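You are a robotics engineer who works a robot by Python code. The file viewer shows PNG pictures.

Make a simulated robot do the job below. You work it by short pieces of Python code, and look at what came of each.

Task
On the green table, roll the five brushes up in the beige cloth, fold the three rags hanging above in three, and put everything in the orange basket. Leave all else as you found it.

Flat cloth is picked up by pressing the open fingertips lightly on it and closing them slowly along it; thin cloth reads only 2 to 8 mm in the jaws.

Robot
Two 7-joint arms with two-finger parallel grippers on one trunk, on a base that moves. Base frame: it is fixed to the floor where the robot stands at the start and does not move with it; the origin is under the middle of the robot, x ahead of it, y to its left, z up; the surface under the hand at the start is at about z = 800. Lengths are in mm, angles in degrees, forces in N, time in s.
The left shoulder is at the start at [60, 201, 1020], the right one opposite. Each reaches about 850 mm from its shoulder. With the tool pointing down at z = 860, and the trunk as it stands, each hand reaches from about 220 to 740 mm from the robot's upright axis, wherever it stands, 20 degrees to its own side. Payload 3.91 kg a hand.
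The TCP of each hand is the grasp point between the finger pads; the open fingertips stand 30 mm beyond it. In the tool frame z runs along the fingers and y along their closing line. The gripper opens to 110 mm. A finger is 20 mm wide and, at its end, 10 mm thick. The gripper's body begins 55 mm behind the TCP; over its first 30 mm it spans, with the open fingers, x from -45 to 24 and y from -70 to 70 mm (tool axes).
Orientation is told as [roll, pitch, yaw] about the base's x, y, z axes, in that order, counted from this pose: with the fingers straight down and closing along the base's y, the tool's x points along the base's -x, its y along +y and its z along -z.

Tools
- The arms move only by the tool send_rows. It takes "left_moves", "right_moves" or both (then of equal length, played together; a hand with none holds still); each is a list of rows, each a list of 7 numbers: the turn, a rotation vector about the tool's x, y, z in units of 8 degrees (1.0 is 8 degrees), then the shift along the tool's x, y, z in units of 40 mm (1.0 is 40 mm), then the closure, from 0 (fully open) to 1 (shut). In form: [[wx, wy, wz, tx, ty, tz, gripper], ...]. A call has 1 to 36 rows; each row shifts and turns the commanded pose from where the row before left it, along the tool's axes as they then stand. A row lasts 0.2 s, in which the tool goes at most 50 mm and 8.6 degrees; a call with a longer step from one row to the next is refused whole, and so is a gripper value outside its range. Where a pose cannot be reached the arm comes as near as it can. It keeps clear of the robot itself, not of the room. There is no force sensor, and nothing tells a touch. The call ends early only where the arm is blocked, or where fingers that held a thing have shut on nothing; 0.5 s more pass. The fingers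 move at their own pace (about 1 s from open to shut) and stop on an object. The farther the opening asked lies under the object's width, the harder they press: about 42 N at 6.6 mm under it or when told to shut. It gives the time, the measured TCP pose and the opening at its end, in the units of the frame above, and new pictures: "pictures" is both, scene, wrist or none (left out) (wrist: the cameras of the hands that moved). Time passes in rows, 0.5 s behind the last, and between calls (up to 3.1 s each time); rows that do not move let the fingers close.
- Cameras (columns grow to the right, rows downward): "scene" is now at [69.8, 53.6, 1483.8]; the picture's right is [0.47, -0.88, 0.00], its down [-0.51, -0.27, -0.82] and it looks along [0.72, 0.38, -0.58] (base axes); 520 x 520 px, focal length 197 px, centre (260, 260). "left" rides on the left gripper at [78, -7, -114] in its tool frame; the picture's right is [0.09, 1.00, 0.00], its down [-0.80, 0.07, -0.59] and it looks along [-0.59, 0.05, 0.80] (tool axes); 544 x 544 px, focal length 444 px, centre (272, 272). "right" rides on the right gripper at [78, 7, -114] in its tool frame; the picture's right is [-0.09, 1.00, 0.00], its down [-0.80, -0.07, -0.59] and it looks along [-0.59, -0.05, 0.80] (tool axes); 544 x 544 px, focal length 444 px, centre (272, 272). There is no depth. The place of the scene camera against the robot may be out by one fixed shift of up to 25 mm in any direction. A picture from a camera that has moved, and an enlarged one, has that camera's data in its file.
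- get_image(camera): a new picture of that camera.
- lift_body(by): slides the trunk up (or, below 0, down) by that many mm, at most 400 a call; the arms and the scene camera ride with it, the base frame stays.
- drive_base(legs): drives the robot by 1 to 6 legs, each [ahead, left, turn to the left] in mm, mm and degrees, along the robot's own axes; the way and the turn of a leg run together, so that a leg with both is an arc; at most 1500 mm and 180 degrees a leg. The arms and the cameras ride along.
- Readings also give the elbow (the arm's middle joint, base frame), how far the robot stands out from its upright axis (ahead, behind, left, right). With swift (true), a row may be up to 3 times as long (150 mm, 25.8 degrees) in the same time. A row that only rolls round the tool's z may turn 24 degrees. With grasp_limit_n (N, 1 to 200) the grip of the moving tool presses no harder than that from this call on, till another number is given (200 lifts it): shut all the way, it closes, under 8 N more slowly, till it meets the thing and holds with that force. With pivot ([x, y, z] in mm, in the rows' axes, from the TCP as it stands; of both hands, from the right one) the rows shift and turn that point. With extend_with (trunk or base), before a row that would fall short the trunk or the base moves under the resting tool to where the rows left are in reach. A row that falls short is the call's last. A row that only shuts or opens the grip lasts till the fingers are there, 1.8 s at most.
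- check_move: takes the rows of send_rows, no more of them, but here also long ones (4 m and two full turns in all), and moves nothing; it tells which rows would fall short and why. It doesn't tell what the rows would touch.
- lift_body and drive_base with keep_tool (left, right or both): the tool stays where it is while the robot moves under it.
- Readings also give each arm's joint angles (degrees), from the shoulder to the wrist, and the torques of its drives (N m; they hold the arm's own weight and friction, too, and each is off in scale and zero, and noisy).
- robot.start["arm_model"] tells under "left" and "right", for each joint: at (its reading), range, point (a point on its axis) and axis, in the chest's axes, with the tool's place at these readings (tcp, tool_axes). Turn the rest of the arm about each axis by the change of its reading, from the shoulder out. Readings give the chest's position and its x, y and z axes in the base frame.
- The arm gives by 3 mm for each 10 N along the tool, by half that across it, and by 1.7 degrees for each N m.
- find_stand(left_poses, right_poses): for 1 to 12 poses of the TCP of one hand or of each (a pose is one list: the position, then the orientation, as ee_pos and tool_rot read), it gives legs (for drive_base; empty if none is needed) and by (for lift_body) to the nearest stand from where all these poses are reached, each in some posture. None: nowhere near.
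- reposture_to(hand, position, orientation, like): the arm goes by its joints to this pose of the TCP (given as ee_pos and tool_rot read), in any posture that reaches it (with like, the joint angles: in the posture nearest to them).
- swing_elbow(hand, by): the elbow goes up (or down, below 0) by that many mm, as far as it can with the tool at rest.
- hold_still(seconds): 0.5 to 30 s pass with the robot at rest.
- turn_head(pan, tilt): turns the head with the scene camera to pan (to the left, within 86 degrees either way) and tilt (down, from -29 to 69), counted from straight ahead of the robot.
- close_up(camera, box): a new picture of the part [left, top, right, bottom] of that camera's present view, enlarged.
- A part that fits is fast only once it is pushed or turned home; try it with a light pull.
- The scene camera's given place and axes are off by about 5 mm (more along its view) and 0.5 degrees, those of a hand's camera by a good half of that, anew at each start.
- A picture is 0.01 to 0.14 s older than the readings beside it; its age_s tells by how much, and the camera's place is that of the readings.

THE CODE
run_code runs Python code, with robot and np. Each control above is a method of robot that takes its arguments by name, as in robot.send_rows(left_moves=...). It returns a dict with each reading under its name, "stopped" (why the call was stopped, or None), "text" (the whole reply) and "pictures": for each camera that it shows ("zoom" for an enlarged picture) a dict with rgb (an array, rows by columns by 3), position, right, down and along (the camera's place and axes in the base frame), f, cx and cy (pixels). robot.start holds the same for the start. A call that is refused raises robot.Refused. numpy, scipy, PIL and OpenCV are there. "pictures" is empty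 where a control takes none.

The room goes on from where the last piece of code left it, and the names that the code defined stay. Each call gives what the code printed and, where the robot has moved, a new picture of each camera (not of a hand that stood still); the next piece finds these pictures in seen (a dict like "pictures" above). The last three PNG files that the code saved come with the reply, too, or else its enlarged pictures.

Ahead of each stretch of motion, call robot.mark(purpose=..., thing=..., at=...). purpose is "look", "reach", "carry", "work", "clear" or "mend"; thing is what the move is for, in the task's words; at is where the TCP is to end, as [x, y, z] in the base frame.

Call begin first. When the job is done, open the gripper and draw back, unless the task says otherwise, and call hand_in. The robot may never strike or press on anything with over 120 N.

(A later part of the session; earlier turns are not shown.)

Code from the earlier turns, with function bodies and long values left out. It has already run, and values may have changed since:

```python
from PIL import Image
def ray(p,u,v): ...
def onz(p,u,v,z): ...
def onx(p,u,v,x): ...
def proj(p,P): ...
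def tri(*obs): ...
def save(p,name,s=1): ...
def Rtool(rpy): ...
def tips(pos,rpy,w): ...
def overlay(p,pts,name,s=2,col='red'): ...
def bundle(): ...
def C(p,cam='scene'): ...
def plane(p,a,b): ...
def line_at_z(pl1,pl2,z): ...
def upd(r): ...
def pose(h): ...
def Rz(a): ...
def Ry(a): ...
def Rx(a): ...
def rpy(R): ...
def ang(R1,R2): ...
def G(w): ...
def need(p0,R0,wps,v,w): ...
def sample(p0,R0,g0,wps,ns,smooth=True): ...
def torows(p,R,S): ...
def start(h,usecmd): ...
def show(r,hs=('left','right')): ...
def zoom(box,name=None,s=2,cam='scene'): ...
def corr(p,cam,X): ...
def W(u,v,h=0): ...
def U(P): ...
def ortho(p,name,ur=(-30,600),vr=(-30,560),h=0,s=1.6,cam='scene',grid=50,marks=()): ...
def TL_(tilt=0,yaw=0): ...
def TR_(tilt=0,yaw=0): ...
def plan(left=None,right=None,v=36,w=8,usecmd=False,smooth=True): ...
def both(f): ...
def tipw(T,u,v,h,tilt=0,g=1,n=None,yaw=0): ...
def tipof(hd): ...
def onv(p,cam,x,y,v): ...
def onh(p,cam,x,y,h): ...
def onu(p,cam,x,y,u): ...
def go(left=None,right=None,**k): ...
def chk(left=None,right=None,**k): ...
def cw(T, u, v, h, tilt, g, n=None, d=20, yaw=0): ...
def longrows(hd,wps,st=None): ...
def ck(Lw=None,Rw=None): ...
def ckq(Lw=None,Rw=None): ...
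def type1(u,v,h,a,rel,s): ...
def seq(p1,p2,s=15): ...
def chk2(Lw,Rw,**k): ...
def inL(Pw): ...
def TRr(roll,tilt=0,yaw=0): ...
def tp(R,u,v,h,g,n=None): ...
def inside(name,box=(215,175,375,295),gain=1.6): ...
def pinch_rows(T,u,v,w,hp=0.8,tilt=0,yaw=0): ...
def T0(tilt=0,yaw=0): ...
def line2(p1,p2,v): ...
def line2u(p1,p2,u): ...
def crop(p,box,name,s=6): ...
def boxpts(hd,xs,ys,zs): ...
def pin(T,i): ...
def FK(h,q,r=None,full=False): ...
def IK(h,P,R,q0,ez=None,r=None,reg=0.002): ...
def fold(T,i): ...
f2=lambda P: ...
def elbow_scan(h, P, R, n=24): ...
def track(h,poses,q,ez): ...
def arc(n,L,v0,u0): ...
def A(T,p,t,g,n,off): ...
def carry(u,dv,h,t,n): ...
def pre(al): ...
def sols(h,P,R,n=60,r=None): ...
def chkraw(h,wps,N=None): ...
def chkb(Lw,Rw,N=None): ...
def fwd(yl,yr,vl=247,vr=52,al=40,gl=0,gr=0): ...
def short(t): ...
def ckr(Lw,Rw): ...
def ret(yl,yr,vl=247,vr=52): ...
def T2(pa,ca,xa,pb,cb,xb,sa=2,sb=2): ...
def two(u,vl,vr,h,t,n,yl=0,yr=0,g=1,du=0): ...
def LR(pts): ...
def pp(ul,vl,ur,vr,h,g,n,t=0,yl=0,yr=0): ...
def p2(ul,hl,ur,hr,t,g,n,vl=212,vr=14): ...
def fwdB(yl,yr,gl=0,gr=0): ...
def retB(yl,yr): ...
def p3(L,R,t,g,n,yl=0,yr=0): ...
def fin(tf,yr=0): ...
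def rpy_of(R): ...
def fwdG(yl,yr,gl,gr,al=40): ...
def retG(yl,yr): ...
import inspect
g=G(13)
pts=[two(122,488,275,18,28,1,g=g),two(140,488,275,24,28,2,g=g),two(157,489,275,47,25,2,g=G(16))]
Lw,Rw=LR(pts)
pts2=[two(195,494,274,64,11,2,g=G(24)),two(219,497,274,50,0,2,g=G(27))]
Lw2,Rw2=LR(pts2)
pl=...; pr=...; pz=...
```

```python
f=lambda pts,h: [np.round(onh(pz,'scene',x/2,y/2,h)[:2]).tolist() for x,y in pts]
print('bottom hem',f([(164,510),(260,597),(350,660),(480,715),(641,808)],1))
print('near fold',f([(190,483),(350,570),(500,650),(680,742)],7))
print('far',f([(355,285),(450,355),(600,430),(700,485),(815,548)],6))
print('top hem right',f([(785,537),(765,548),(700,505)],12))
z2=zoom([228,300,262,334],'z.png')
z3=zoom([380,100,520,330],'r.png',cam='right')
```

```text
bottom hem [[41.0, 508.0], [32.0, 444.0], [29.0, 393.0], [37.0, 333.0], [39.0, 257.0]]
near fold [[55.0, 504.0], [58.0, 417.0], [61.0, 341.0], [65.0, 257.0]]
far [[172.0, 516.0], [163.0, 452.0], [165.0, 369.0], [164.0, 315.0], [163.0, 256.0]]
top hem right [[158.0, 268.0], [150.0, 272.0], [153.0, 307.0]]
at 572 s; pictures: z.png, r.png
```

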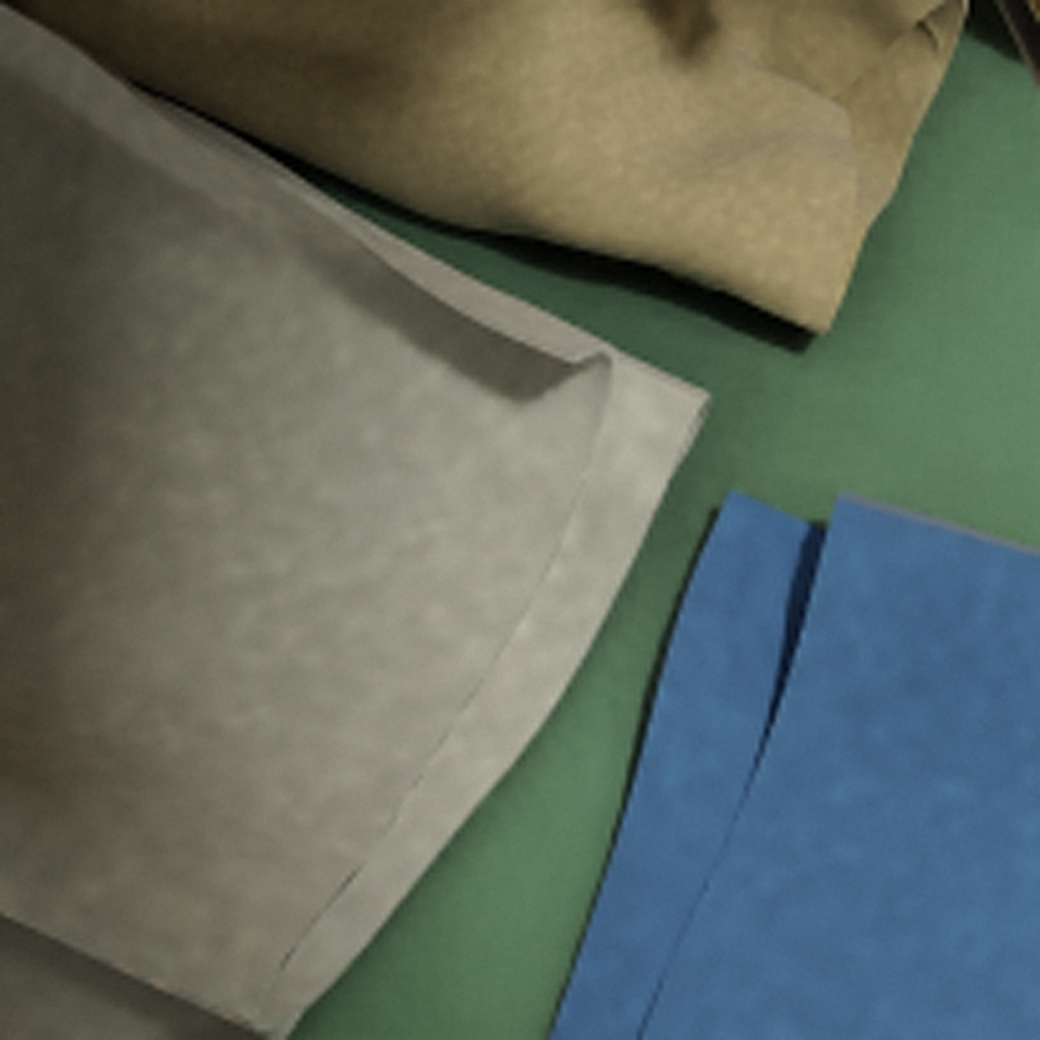

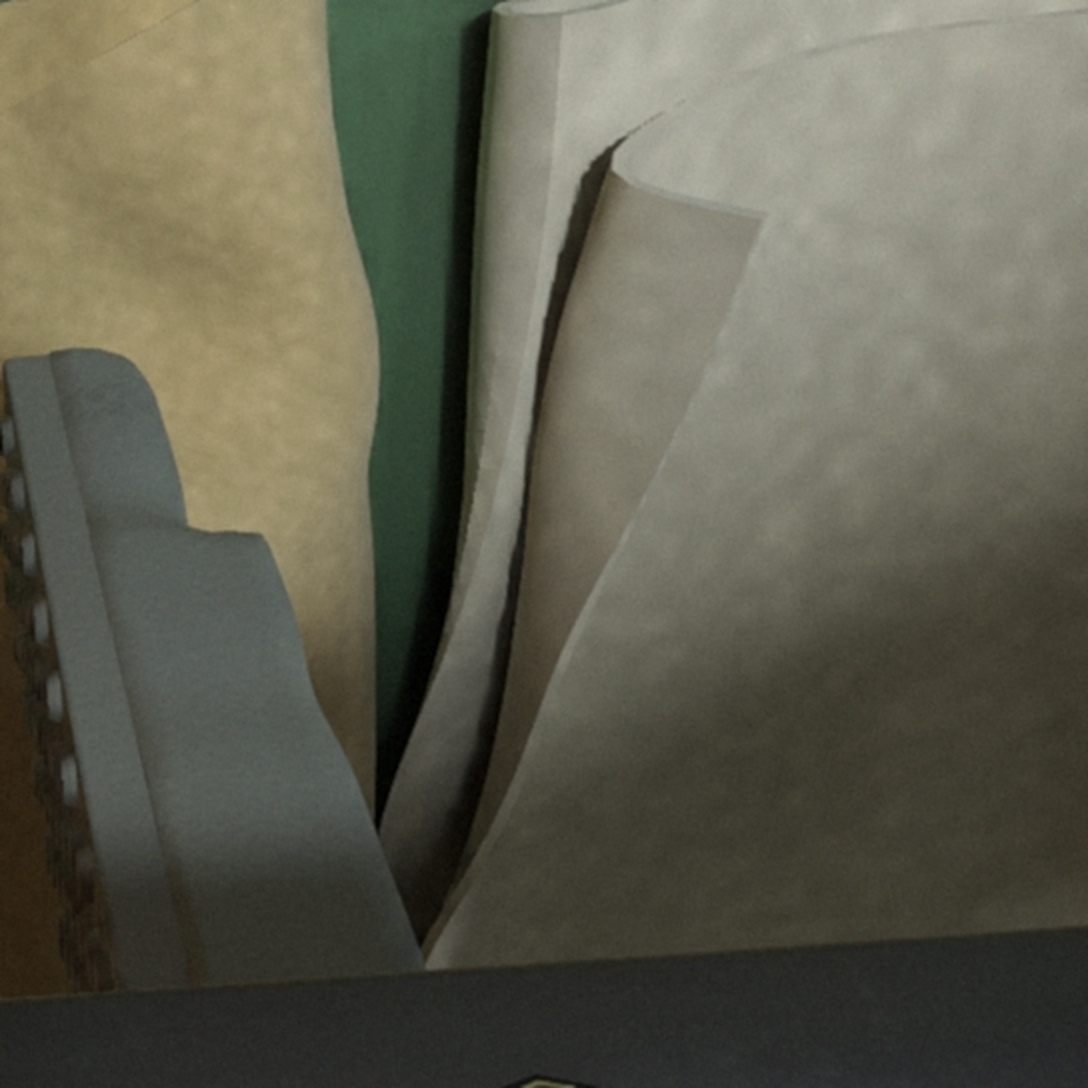

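```python
pl=robot.get_image(camera='left')['pictures']['left']; pr=robot.get_image(camera='right')['pictures']['right']
for h in (8,16):
    print(h,'L far',[np.round(onh(pl,'left',x/2,y/2,h)[:2]).tolist() for x,y in [(567,340),(562,420),(550,550),(535,670)]],'near',[np.round(onh(pl,'left',x/2,y/2,h)[:2]).tolist() for x,y in [(290,262),(292,400),(303,540)]])
    print(h,'R far',[np.round(onh(pr,'right',x/2,y/2,h)[:2]).tolist() for x,y in [(519,243),(525,340),(545,440),(558,560)]],'near',[np.round(onh(pr,'right',x/2,y/2,h)[:2]).tolist() for x,y in [(764,174),(775,290),(789,370),(787,520)]])
print(T2(pl,'left',(548,362),pz,'scene',(447,201)),T2(pr,'right',(519,243),pz,'scene',(893,428)))
zb=zoom([290,205,400,315],'z.png')
zl=zoom([130,100,300,270],'l.png',cam='left'); zr=zoom([240,60,410,230],'r.png',cam='right')
```

```text
8 L far [[225.0, 495.0], [226.0, 476.0], [227.0, 439.0], [227.0, 396.0]] near [[167.0, 507.0], [165.0, 475.0], [165.0, 436.0]]
8 R far [[224.0, 258.0], [225.0, 279.0], [223.0, 305.0], [223.0, 341.0]] near [[175.0, 249.0], [171.0, 273.0], [166.0, 292.0], [164.0, 334.0]]
16 L far [[225.0, 499.0], [226.0, 480.0], [226.0, 445.0], [226.0, 404.0]] near [[169.0, 510.0], [167.0, 480.0], [167.0, 442.0]]
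16 R far [[224.0, 256.0], [225.0, 276.0], [223.0, 301.0], [223.0, 335.0]] near [[176.0, 247.0], [173.0, 270.0], [169.0, 288.0], [166.0, 328.0]]
(array([221.6, 498. ,  26.5]), [0.8, 0.8]) (array([223.7, 253.9,  18.6]), [0.8, 0.8])
at 572 s; pictures: z.png, l.png, r.png
```

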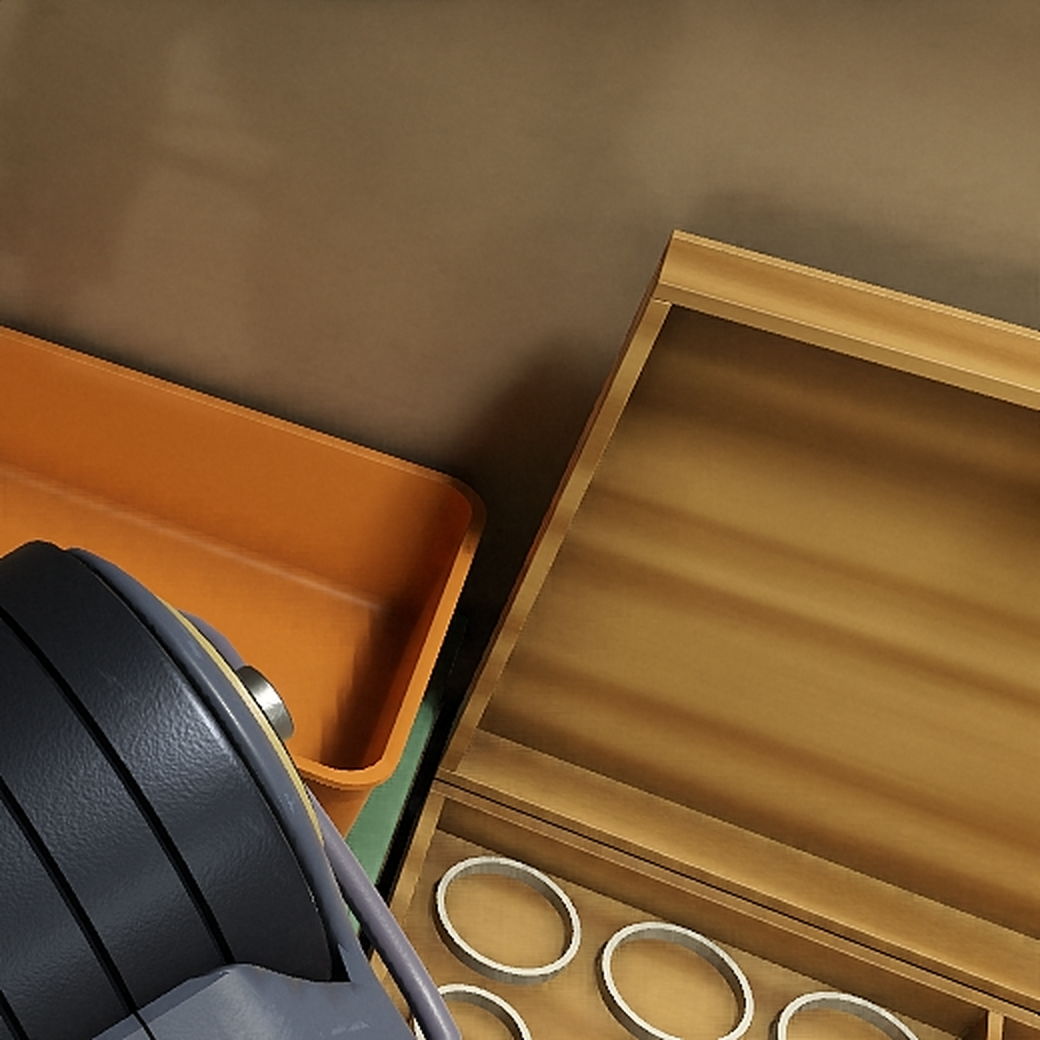

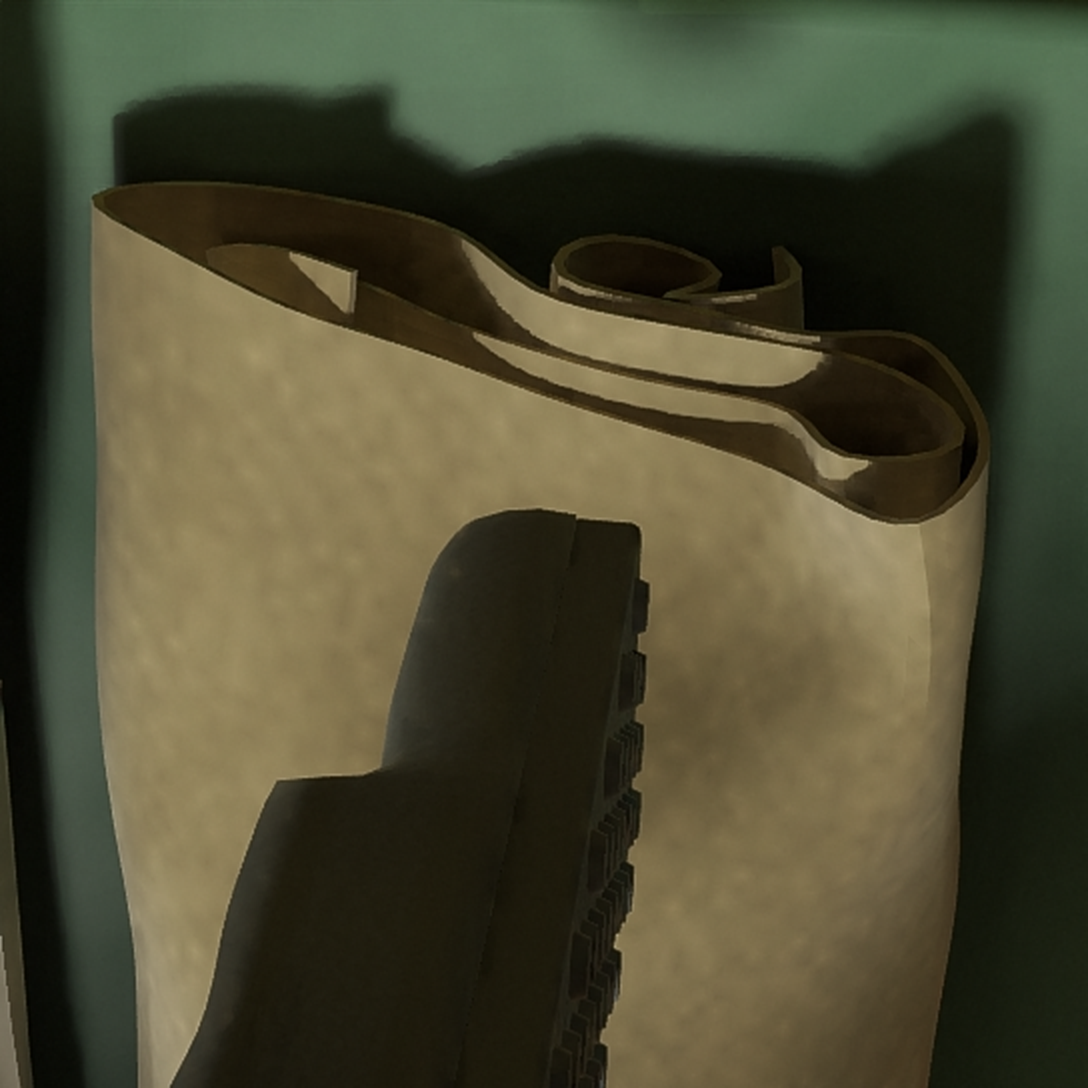

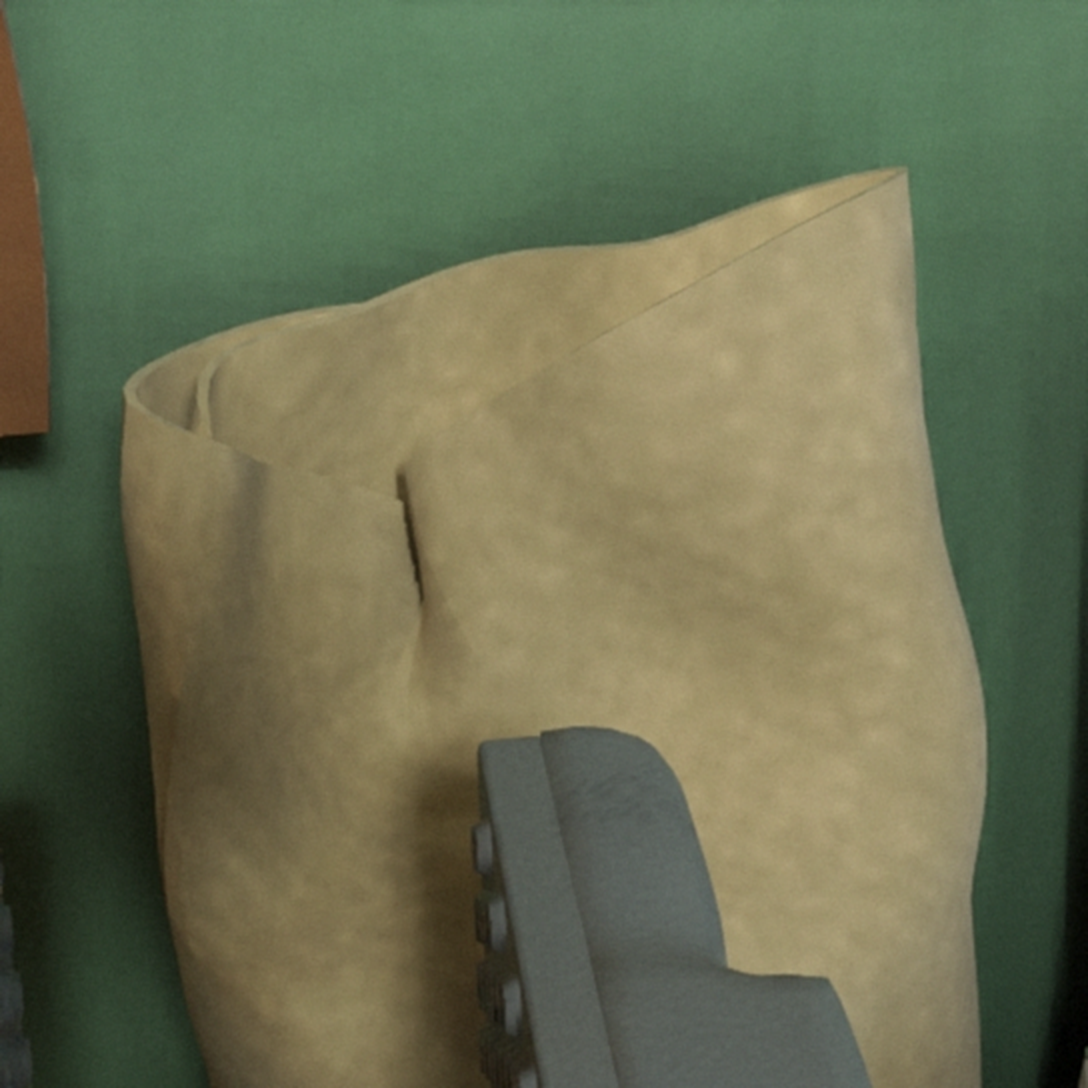

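```python
for u in (572,560,540):
    P=onu(zb,'scene',675/2,232/2,u); print(u,np.round(P))
    v=P[1]
    print('  front top',np.round(onv(zb,'scene',655/2,295/2,v)),'hinge',np.round(onv(zb,'scene',438/2,778/2,v)),'box front',np.round(onv(zb,'scene',372/2,955/2,v)))
print('rim',[np.round(onh(zb,'scene',x/2,y/2,90)[:2]).tolist() for x,y in [(485,515),(393,770),(350,787),(455,478)]])
```

```text
572 [572.  -5. 249.]
  front top [508.  -5. 260.] hinge [475.  -5. -11.] box front [362.  -5.  -9.]
560 [560.  -4. 257.]
  front top [497.  -4. 267.] hinge [465.  -4.   1.] box front [353.  -4.   2.]
540 [540.  -3. 269.]
  front top [479.  -3. 279.] hinge [448.  -3.  20.] box front [339.  -3.  22.]
rim [[551.0, 21.0], [379.0, 17.0], [362.0, 30.0], [569.0, 40.0]]
at 572 s; pictures: none, as the robot has not moved
```

```python
ps=robot.start['pictures']['scene']
print(ps.keys(), U(np.array(zb['position'])), U(np.array(ps['position'])))
im=Image.fromarray(np.asarray(ps['rgb']).astype(np.uint8)); im.resize((1040,1040),Image.LANCZOS).save('s0.png')
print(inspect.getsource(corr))
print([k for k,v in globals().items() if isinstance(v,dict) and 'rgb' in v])
```

```text
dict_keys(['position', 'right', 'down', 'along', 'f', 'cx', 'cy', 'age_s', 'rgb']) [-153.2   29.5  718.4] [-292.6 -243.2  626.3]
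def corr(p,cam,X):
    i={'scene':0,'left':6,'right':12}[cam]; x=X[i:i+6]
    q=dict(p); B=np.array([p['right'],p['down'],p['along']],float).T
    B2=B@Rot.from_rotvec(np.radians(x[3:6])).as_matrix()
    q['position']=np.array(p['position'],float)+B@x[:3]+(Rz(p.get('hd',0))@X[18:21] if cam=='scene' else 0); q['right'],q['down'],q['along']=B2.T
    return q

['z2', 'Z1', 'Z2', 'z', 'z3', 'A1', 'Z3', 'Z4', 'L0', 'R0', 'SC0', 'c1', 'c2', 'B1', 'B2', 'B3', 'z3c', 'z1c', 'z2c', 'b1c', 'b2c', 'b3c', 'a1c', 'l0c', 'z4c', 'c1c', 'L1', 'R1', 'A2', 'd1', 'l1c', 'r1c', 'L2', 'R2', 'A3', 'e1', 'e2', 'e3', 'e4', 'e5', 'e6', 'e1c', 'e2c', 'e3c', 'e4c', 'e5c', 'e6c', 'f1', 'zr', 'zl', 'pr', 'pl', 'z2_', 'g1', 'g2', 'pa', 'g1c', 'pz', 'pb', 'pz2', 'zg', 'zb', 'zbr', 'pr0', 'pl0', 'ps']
at 572 s; pictures: s0.png
```

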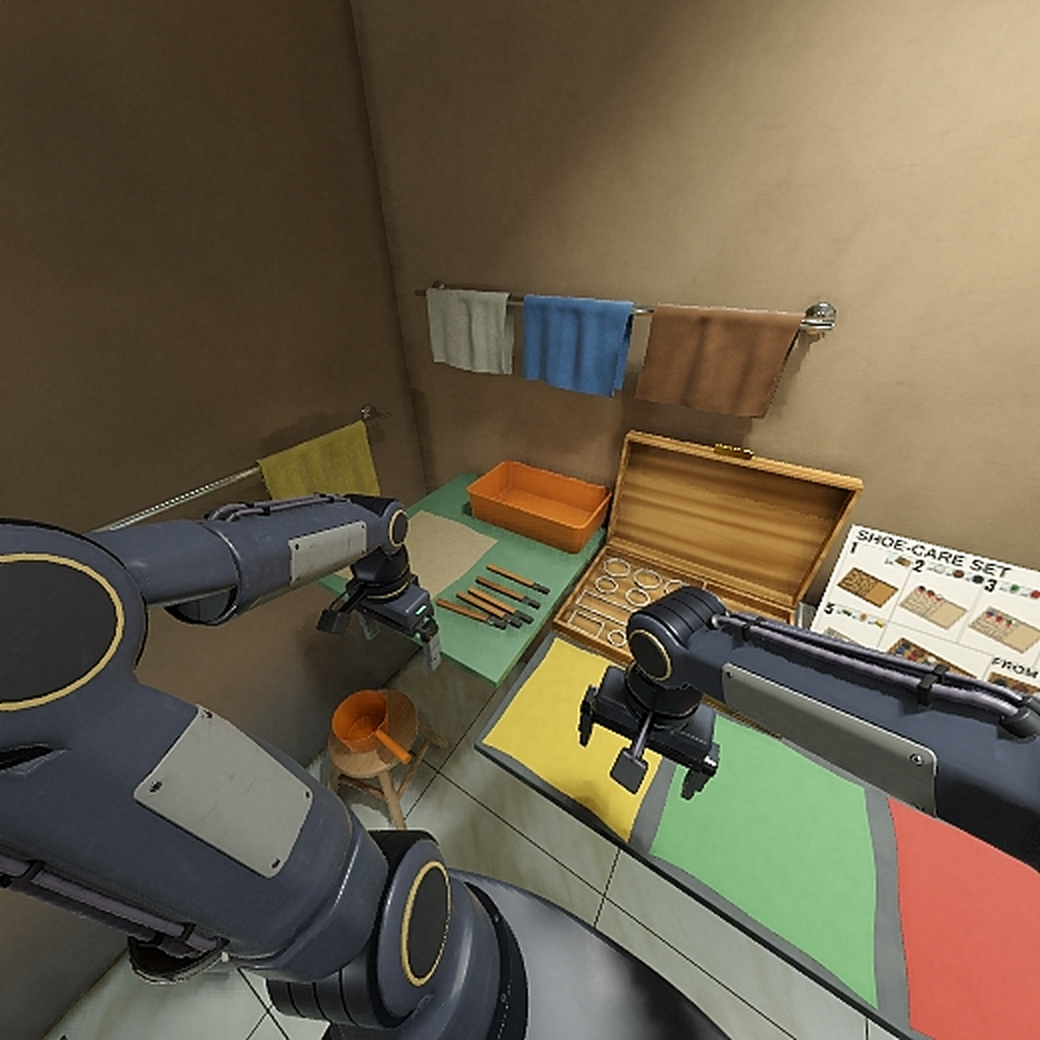

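```python
im.crop((270,205,330,325)).resize((600,1200),Image.LANCZOS).save('s0.png')
ps['hd']=0
print('top back',T2(zb,'scene',(675,232),ps,'scene',(631,431)))
print('top front',T2(zb,'scene',(655,295),ps,'scene',(626,436)))
print('hinge',T2(zb,'scene',(438,778),ps,'scene',(606,546)))
# older zooms that show the lid
for k in ['Z1','Z2','Z3','Z4','SC0','c1','c2','B1','B2','B3']:
    p=globals()[k]; print(k,np.round(U(np.array(p['position']))),round(p['f']),np.round([p['cx'],p['cy']]),np.asarray(p['rgb']).shape)
```

```text
top back (array([539.1,  -2.8, 269. ]), [0.7, 0.7])
top front (array([494. ,  -4.9, 271.3]), [2.0, 2.0])
hinge (array([490.8,  -4.5, -30.1]), [1.7, 1.7])
Z1 [-293. -243.  626.] 684 [312. 173.] (520, 520, 3)
Z2 [-293. -243.  626.] 428 [152. 433.] (520, 520, 3)
Z3 [-293. -243.  626.] 446 [373. 158.] (520, 520, 3)
Z4 [-293. -243.  626.] 1140 [347.   0.] (520, 520, 3)
SC0 [-293. -243.  626.] 197 [260. 260.] (520, 520, 3)
c1 [-350. -218.  596.] 1180 [  0. 388.] (520, 520, 3)
c2 [-350. -218.  596.] 1026 [-520. -234.] (520, 520, 3)
B1 [-350. -218.  596.] 466 [ 24. 260.] (520, 520, 3)
B2 [-350. -218.  596.] 641 [-325.  812.] (520, 520, 3)
B3 [-350. -218.  596.] 641 [325.  98.] (520, 520, 3)
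at 572 s; pictures: s0.png
```

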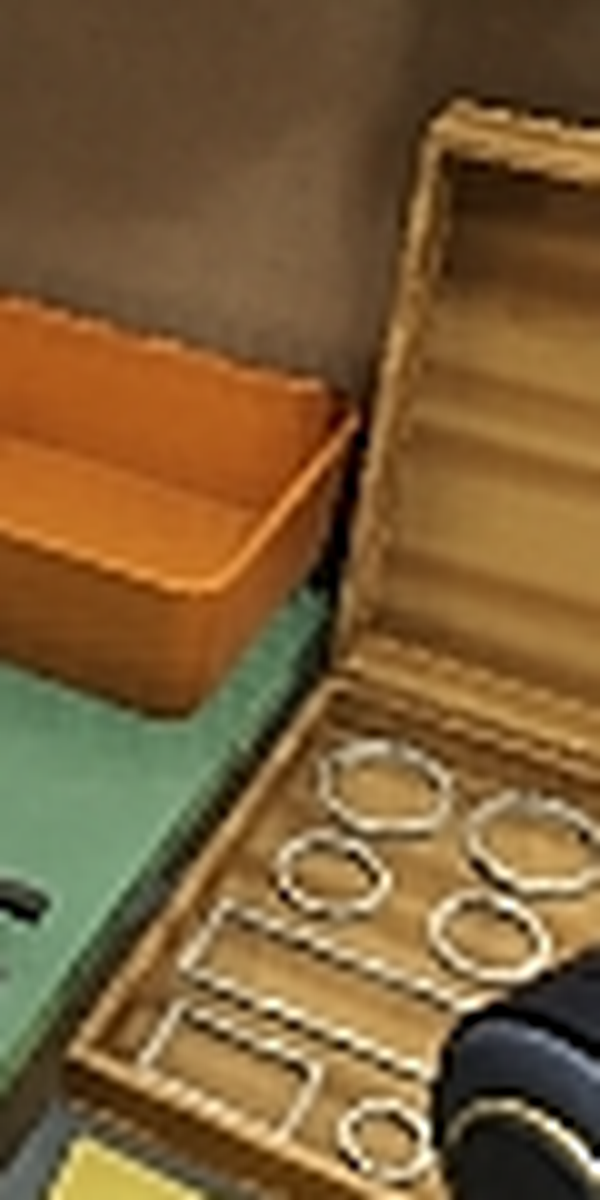

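```python
import linecache
print(two.__code__.co_filename, p3.__code__.co_filename)
pre=two.__code__.co_filename[:5]
ks=[k for k in linecache.cache if k.startswith(pre)]
print(len(ks),ks[-3:])
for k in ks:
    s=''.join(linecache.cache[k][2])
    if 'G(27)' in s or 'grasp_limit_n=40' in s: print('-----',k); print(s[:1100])
```

```text
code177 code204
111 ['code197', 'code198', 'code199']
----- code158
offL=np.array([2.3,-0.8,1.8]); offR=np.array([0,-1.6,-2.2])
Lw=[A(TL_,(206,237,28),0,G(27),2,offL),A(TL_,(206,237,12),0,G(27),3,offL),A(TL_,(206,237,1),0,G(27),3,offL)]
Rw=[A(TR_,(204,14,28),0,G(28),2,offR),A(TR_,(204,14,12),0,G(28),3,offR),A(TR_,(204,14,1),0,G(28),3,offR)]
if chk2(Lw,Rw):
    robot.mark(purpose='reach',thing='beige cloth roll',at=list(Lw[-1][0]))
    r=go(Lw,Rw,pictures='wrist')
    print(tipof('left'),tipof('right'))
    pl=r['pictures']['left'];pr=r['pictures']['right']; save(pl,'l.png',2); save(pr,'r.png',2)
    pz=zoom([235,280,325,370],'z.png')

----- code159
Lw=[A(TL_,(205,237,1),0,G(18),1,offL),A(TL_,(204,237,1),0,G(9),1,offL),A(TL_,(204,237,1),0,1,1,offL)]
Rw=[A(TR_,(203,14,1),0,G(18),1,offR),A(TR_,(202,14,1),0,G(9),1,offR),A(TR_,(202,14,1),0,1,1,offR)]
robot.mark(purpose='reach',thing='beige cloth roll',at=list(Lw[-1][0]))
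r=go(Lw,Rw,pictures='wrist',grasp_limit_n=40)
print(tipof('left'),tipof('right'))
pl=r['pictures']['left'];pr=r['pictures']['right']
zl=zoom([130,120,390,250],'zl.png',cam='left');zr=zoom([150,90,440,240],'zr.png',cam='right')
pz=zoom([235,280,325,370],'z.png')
at 572 s; pictures: none, as the robot has not moved
```

```python
offL=np.array([2.0,-1.4,2.8]); offR=np.array([-0.2,0.0,0.3])
def lw(T,p,t,g,n,off,lean=0,yaw=0):
    R=T(t,yaw)@Ry(lean); return (W(*(np.array(p,float)-off))-30*R[:,2],R,g,n)
def rc(u,dv,h,t,n,ll=0,lr=0,g=1,vl=495,vr=274,yl=0,yr=0):
    return lw(TL_,(u,vl+dv,h),t,g,n,offL,ll,yl),lw(TR_,(u,vr+dv,h),t,g,n,offR,lr,yr)
full=[rc(215,0,38,0,2),rc(205,0,75,0,2),rc(240,-60,150,-5,4),rc(350,-170,178,-12,5,2,4),rc(450,-192,172,-18,4,4,8),rc(462,-192,72,-20,4,5,10),rc(474,-192,56,-23,2,5,10),rc(508,-192,38,-31,3,5,10),rc(543,-192,19,-39,4,5,10)]
print(ckr(*LR(full)))
R=full[-1][1][1]; P=full[-1][1][0]
print('right cam',np.round(U(P+R@np.array([78,7,-114]))),'left cam',np.round(U(full[-1][0][0]+full[-1][0][1]@np.array([78,-7,-114]))))
pts=[rc(221,0,28,0,2,g=G(27)),rc(221,0,12,0,3,g=G(27)),rc(221,0,1,0,3,g=G(27))]
Lw,Rw=LR(pts)
if chk2(Lw,Rw):
    robot.mark(purpose='reach',thing='beige cloth rolled round the five brushes',at=[float(x) for x in Lw[-1][0]])
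    r=go(Lw,Rw,pictures='wrist')
    print(tipof('left'),tipof('right'))
    pl=r['pictures']['left']; pr=r['pictures']['right']
    save(pl,'l.png',2); save(pr,'r.png',2); pz=zoom([185,255,275,345],'z.png')
```

```text
(30, 'every row is in reach')
right cam [440.  30. 135.] left cam [441. 370. 129.]
8 every row is in reach
left err [ 1.4 -1.7  7.1] ang 0.5
right err [0.1 0.4 4.5] ang 0.3
t 574.1 stopped None
left [640.5, 748.0, 892.8] [-0.5, -0.1, -94.6] w 26.0 q [41.8, 59.3, 41.5, 71.9, -61.7, 66.4, -92.3] tq [-4.0, -12.24, 1.93, -1.8, -0.11, -0.27, -0.07] elb [357.0, 758.0, 1227.0]
right [623.6, 528.3, 892.7] [0.2, -0.1, 85.6] w 25.5 q [-52.2, 82.8, -32.2, 57.0, 20.9, 58.6, -45.2] tq [-3.56, -14.65, -0.83, -4.14, -0.01, -0.25, -0.03] elb [421.0, 353.0, 1261.0]
[220.3 494.7   5.3] [221.2 274.5   5.2]
at 574 s; pictures: scene, right, left, l.png, r.png, z.png
```

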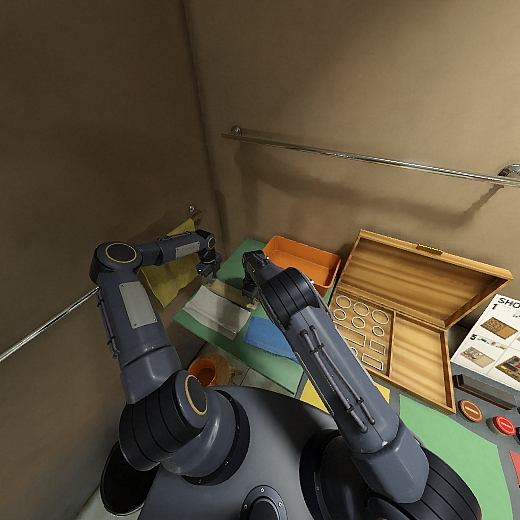

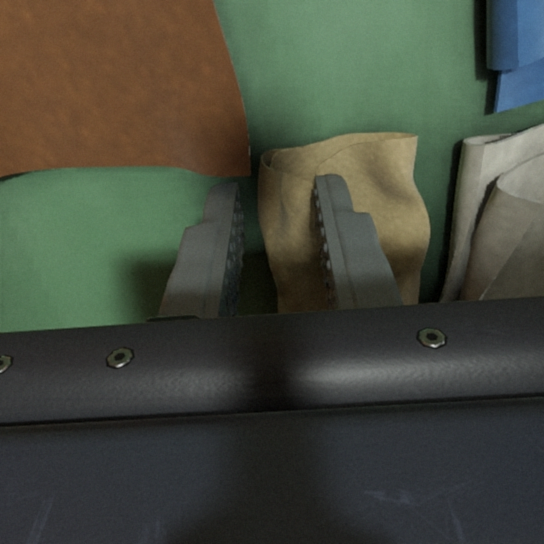

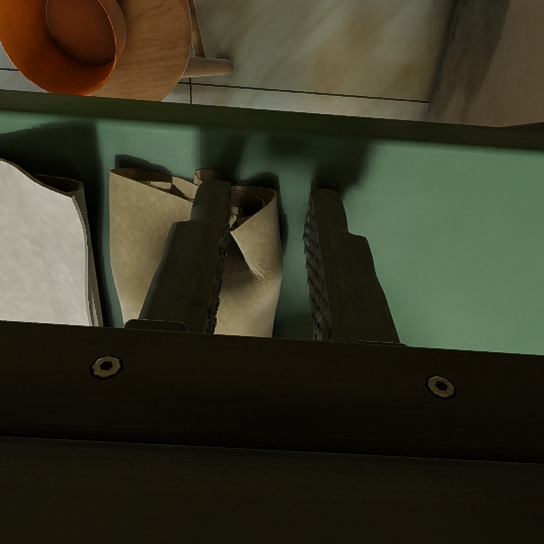

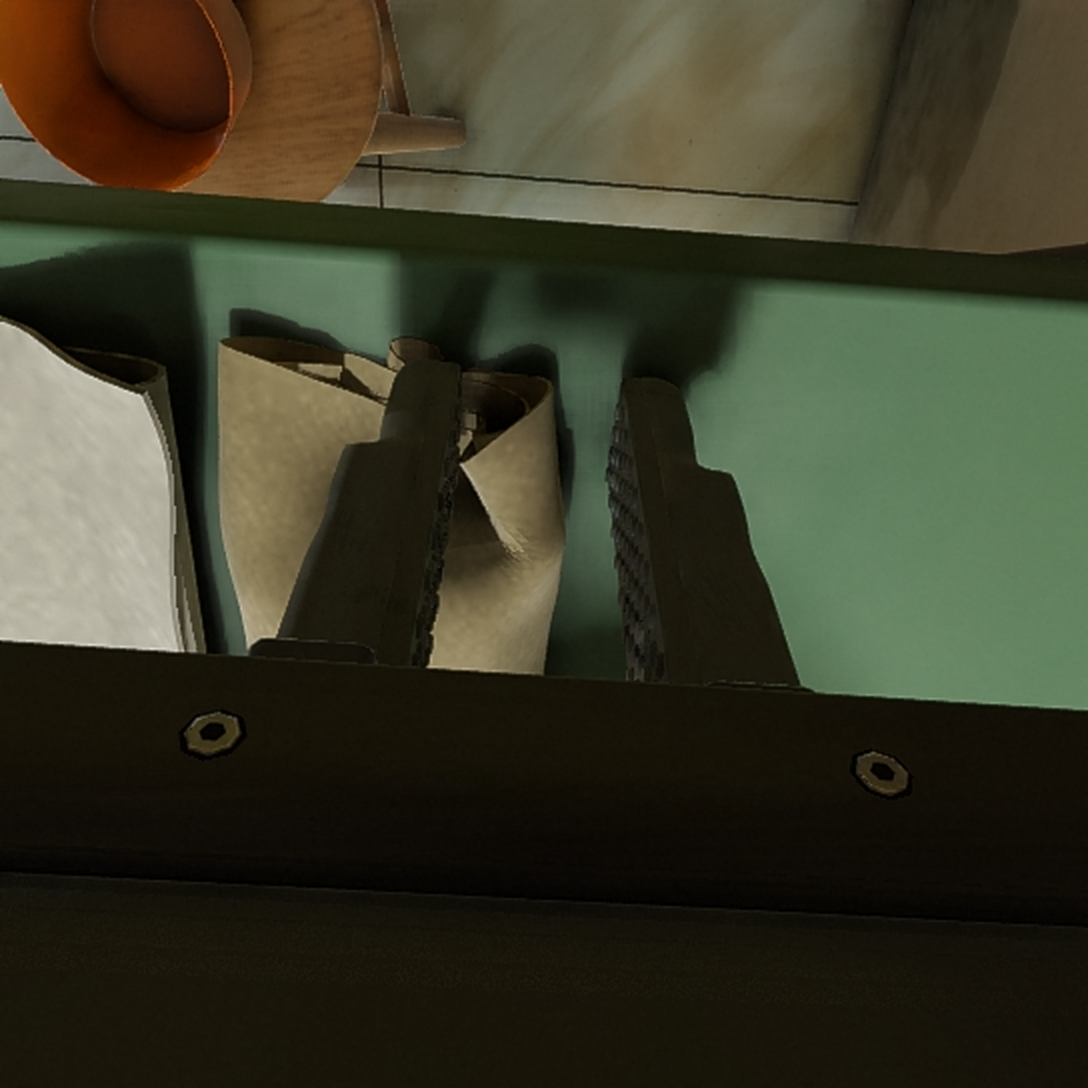

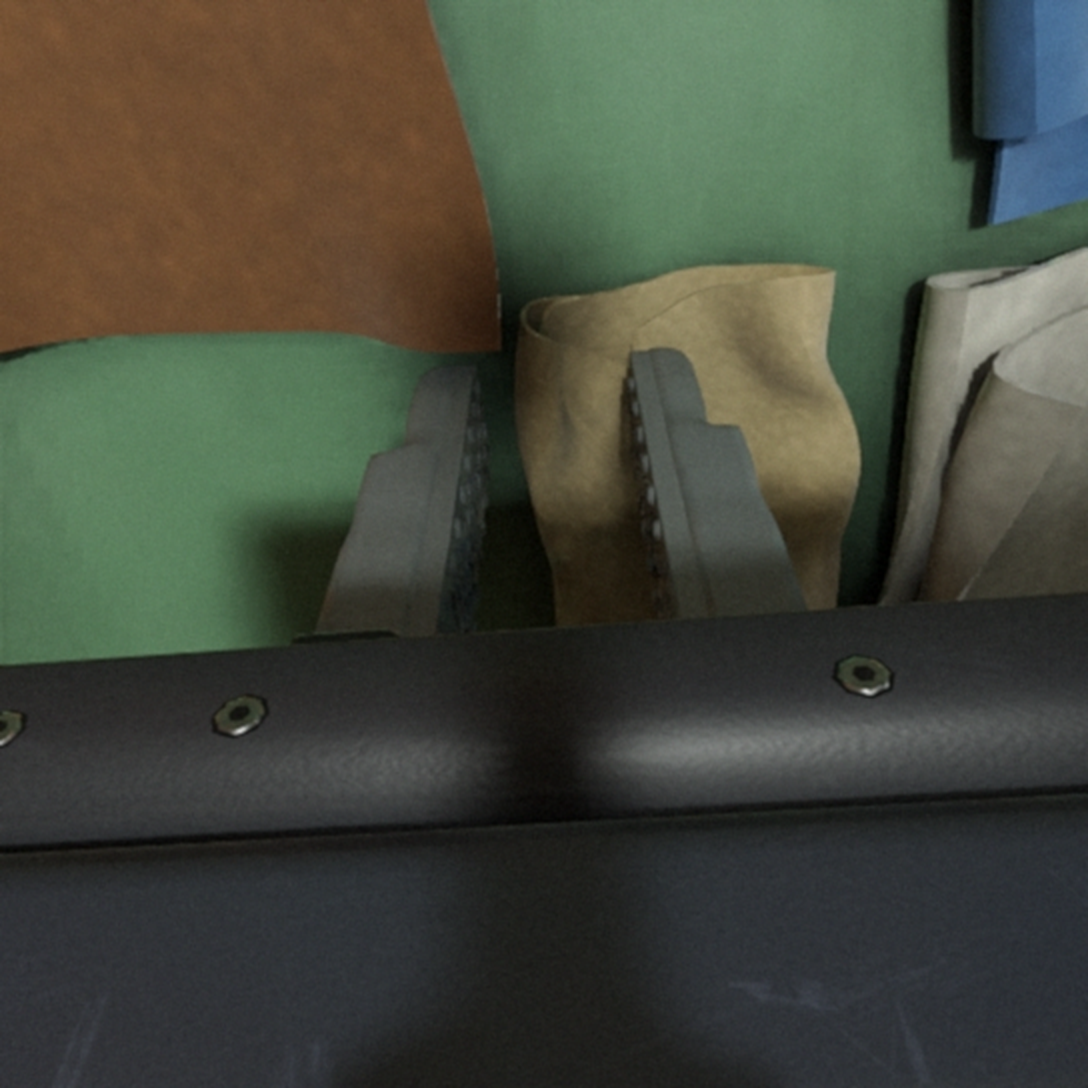

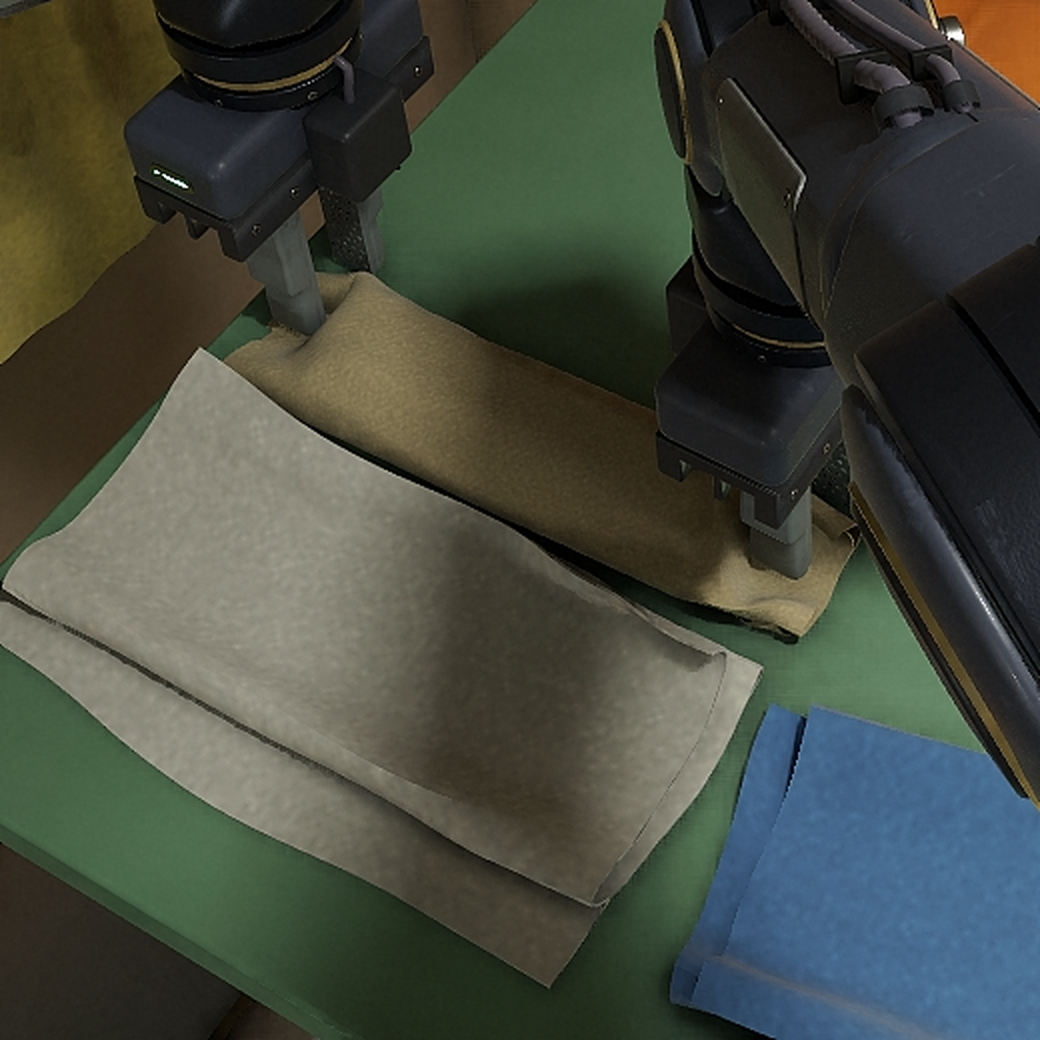

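```python
pts=[rc(220,0,1,0,1,g=G(18)),rc(219,0,1,0,1,g=G(9)),rc(219,0,1,0,1,g=1)]
Lw,Rw=LR(pts)
robot.mark(purpose='reach',thing='beige cloth rolled round the five brushes',at=[float(x) for x in Lw[-1][0]])
r=go(Lw,Rw,pictures='wrist',grasp_limit_n=40)
print(tipof('left'),tipof('right'))
pl=r['pictures']['left'];pr=r['pictures']['right']
zl=zoom([130,120,390,250],'zl.png',cam='left');zr=zoom([150,90,440,240],'zr.png',cam='right')
pz=zoom([185,255,275,345],'z.png')
```

```text
left err [ 1.1 -1.9  7.2] ang 0.4
right err [-0.8  1.4  5.4] ang 0.3
t 575.1 stopped None
left [638.2, 748.0, 892.9] [-0.4, -0.2, -94.6] w 2.3 q [42.1, 59.0, 41.6, 72.4, -61.7, 66.1, -92.3] tq [-2.97, -12.78, 2.09, -2.03, -0.34, -0.49, -0.04] elb [355.0, 759.0, 1227.0]
right [620.7, 529.4, 893.6] [0.1, -0.2, 85.6] w 3.0 q [-52.5, 82.6, -32.1, 57.5, 20.9, 58.3, -45.0] tq [-2.97, -14.13, -2.0, -2.82, -0.39, -0.33, 0.01] elb [419.0, 354.0, 1263.0]
[218.  494.5   5.4] [218.3 275.4   6.1]
at 575 s; pictures: scene, right, left, zl.png, zr.png, z.png
```

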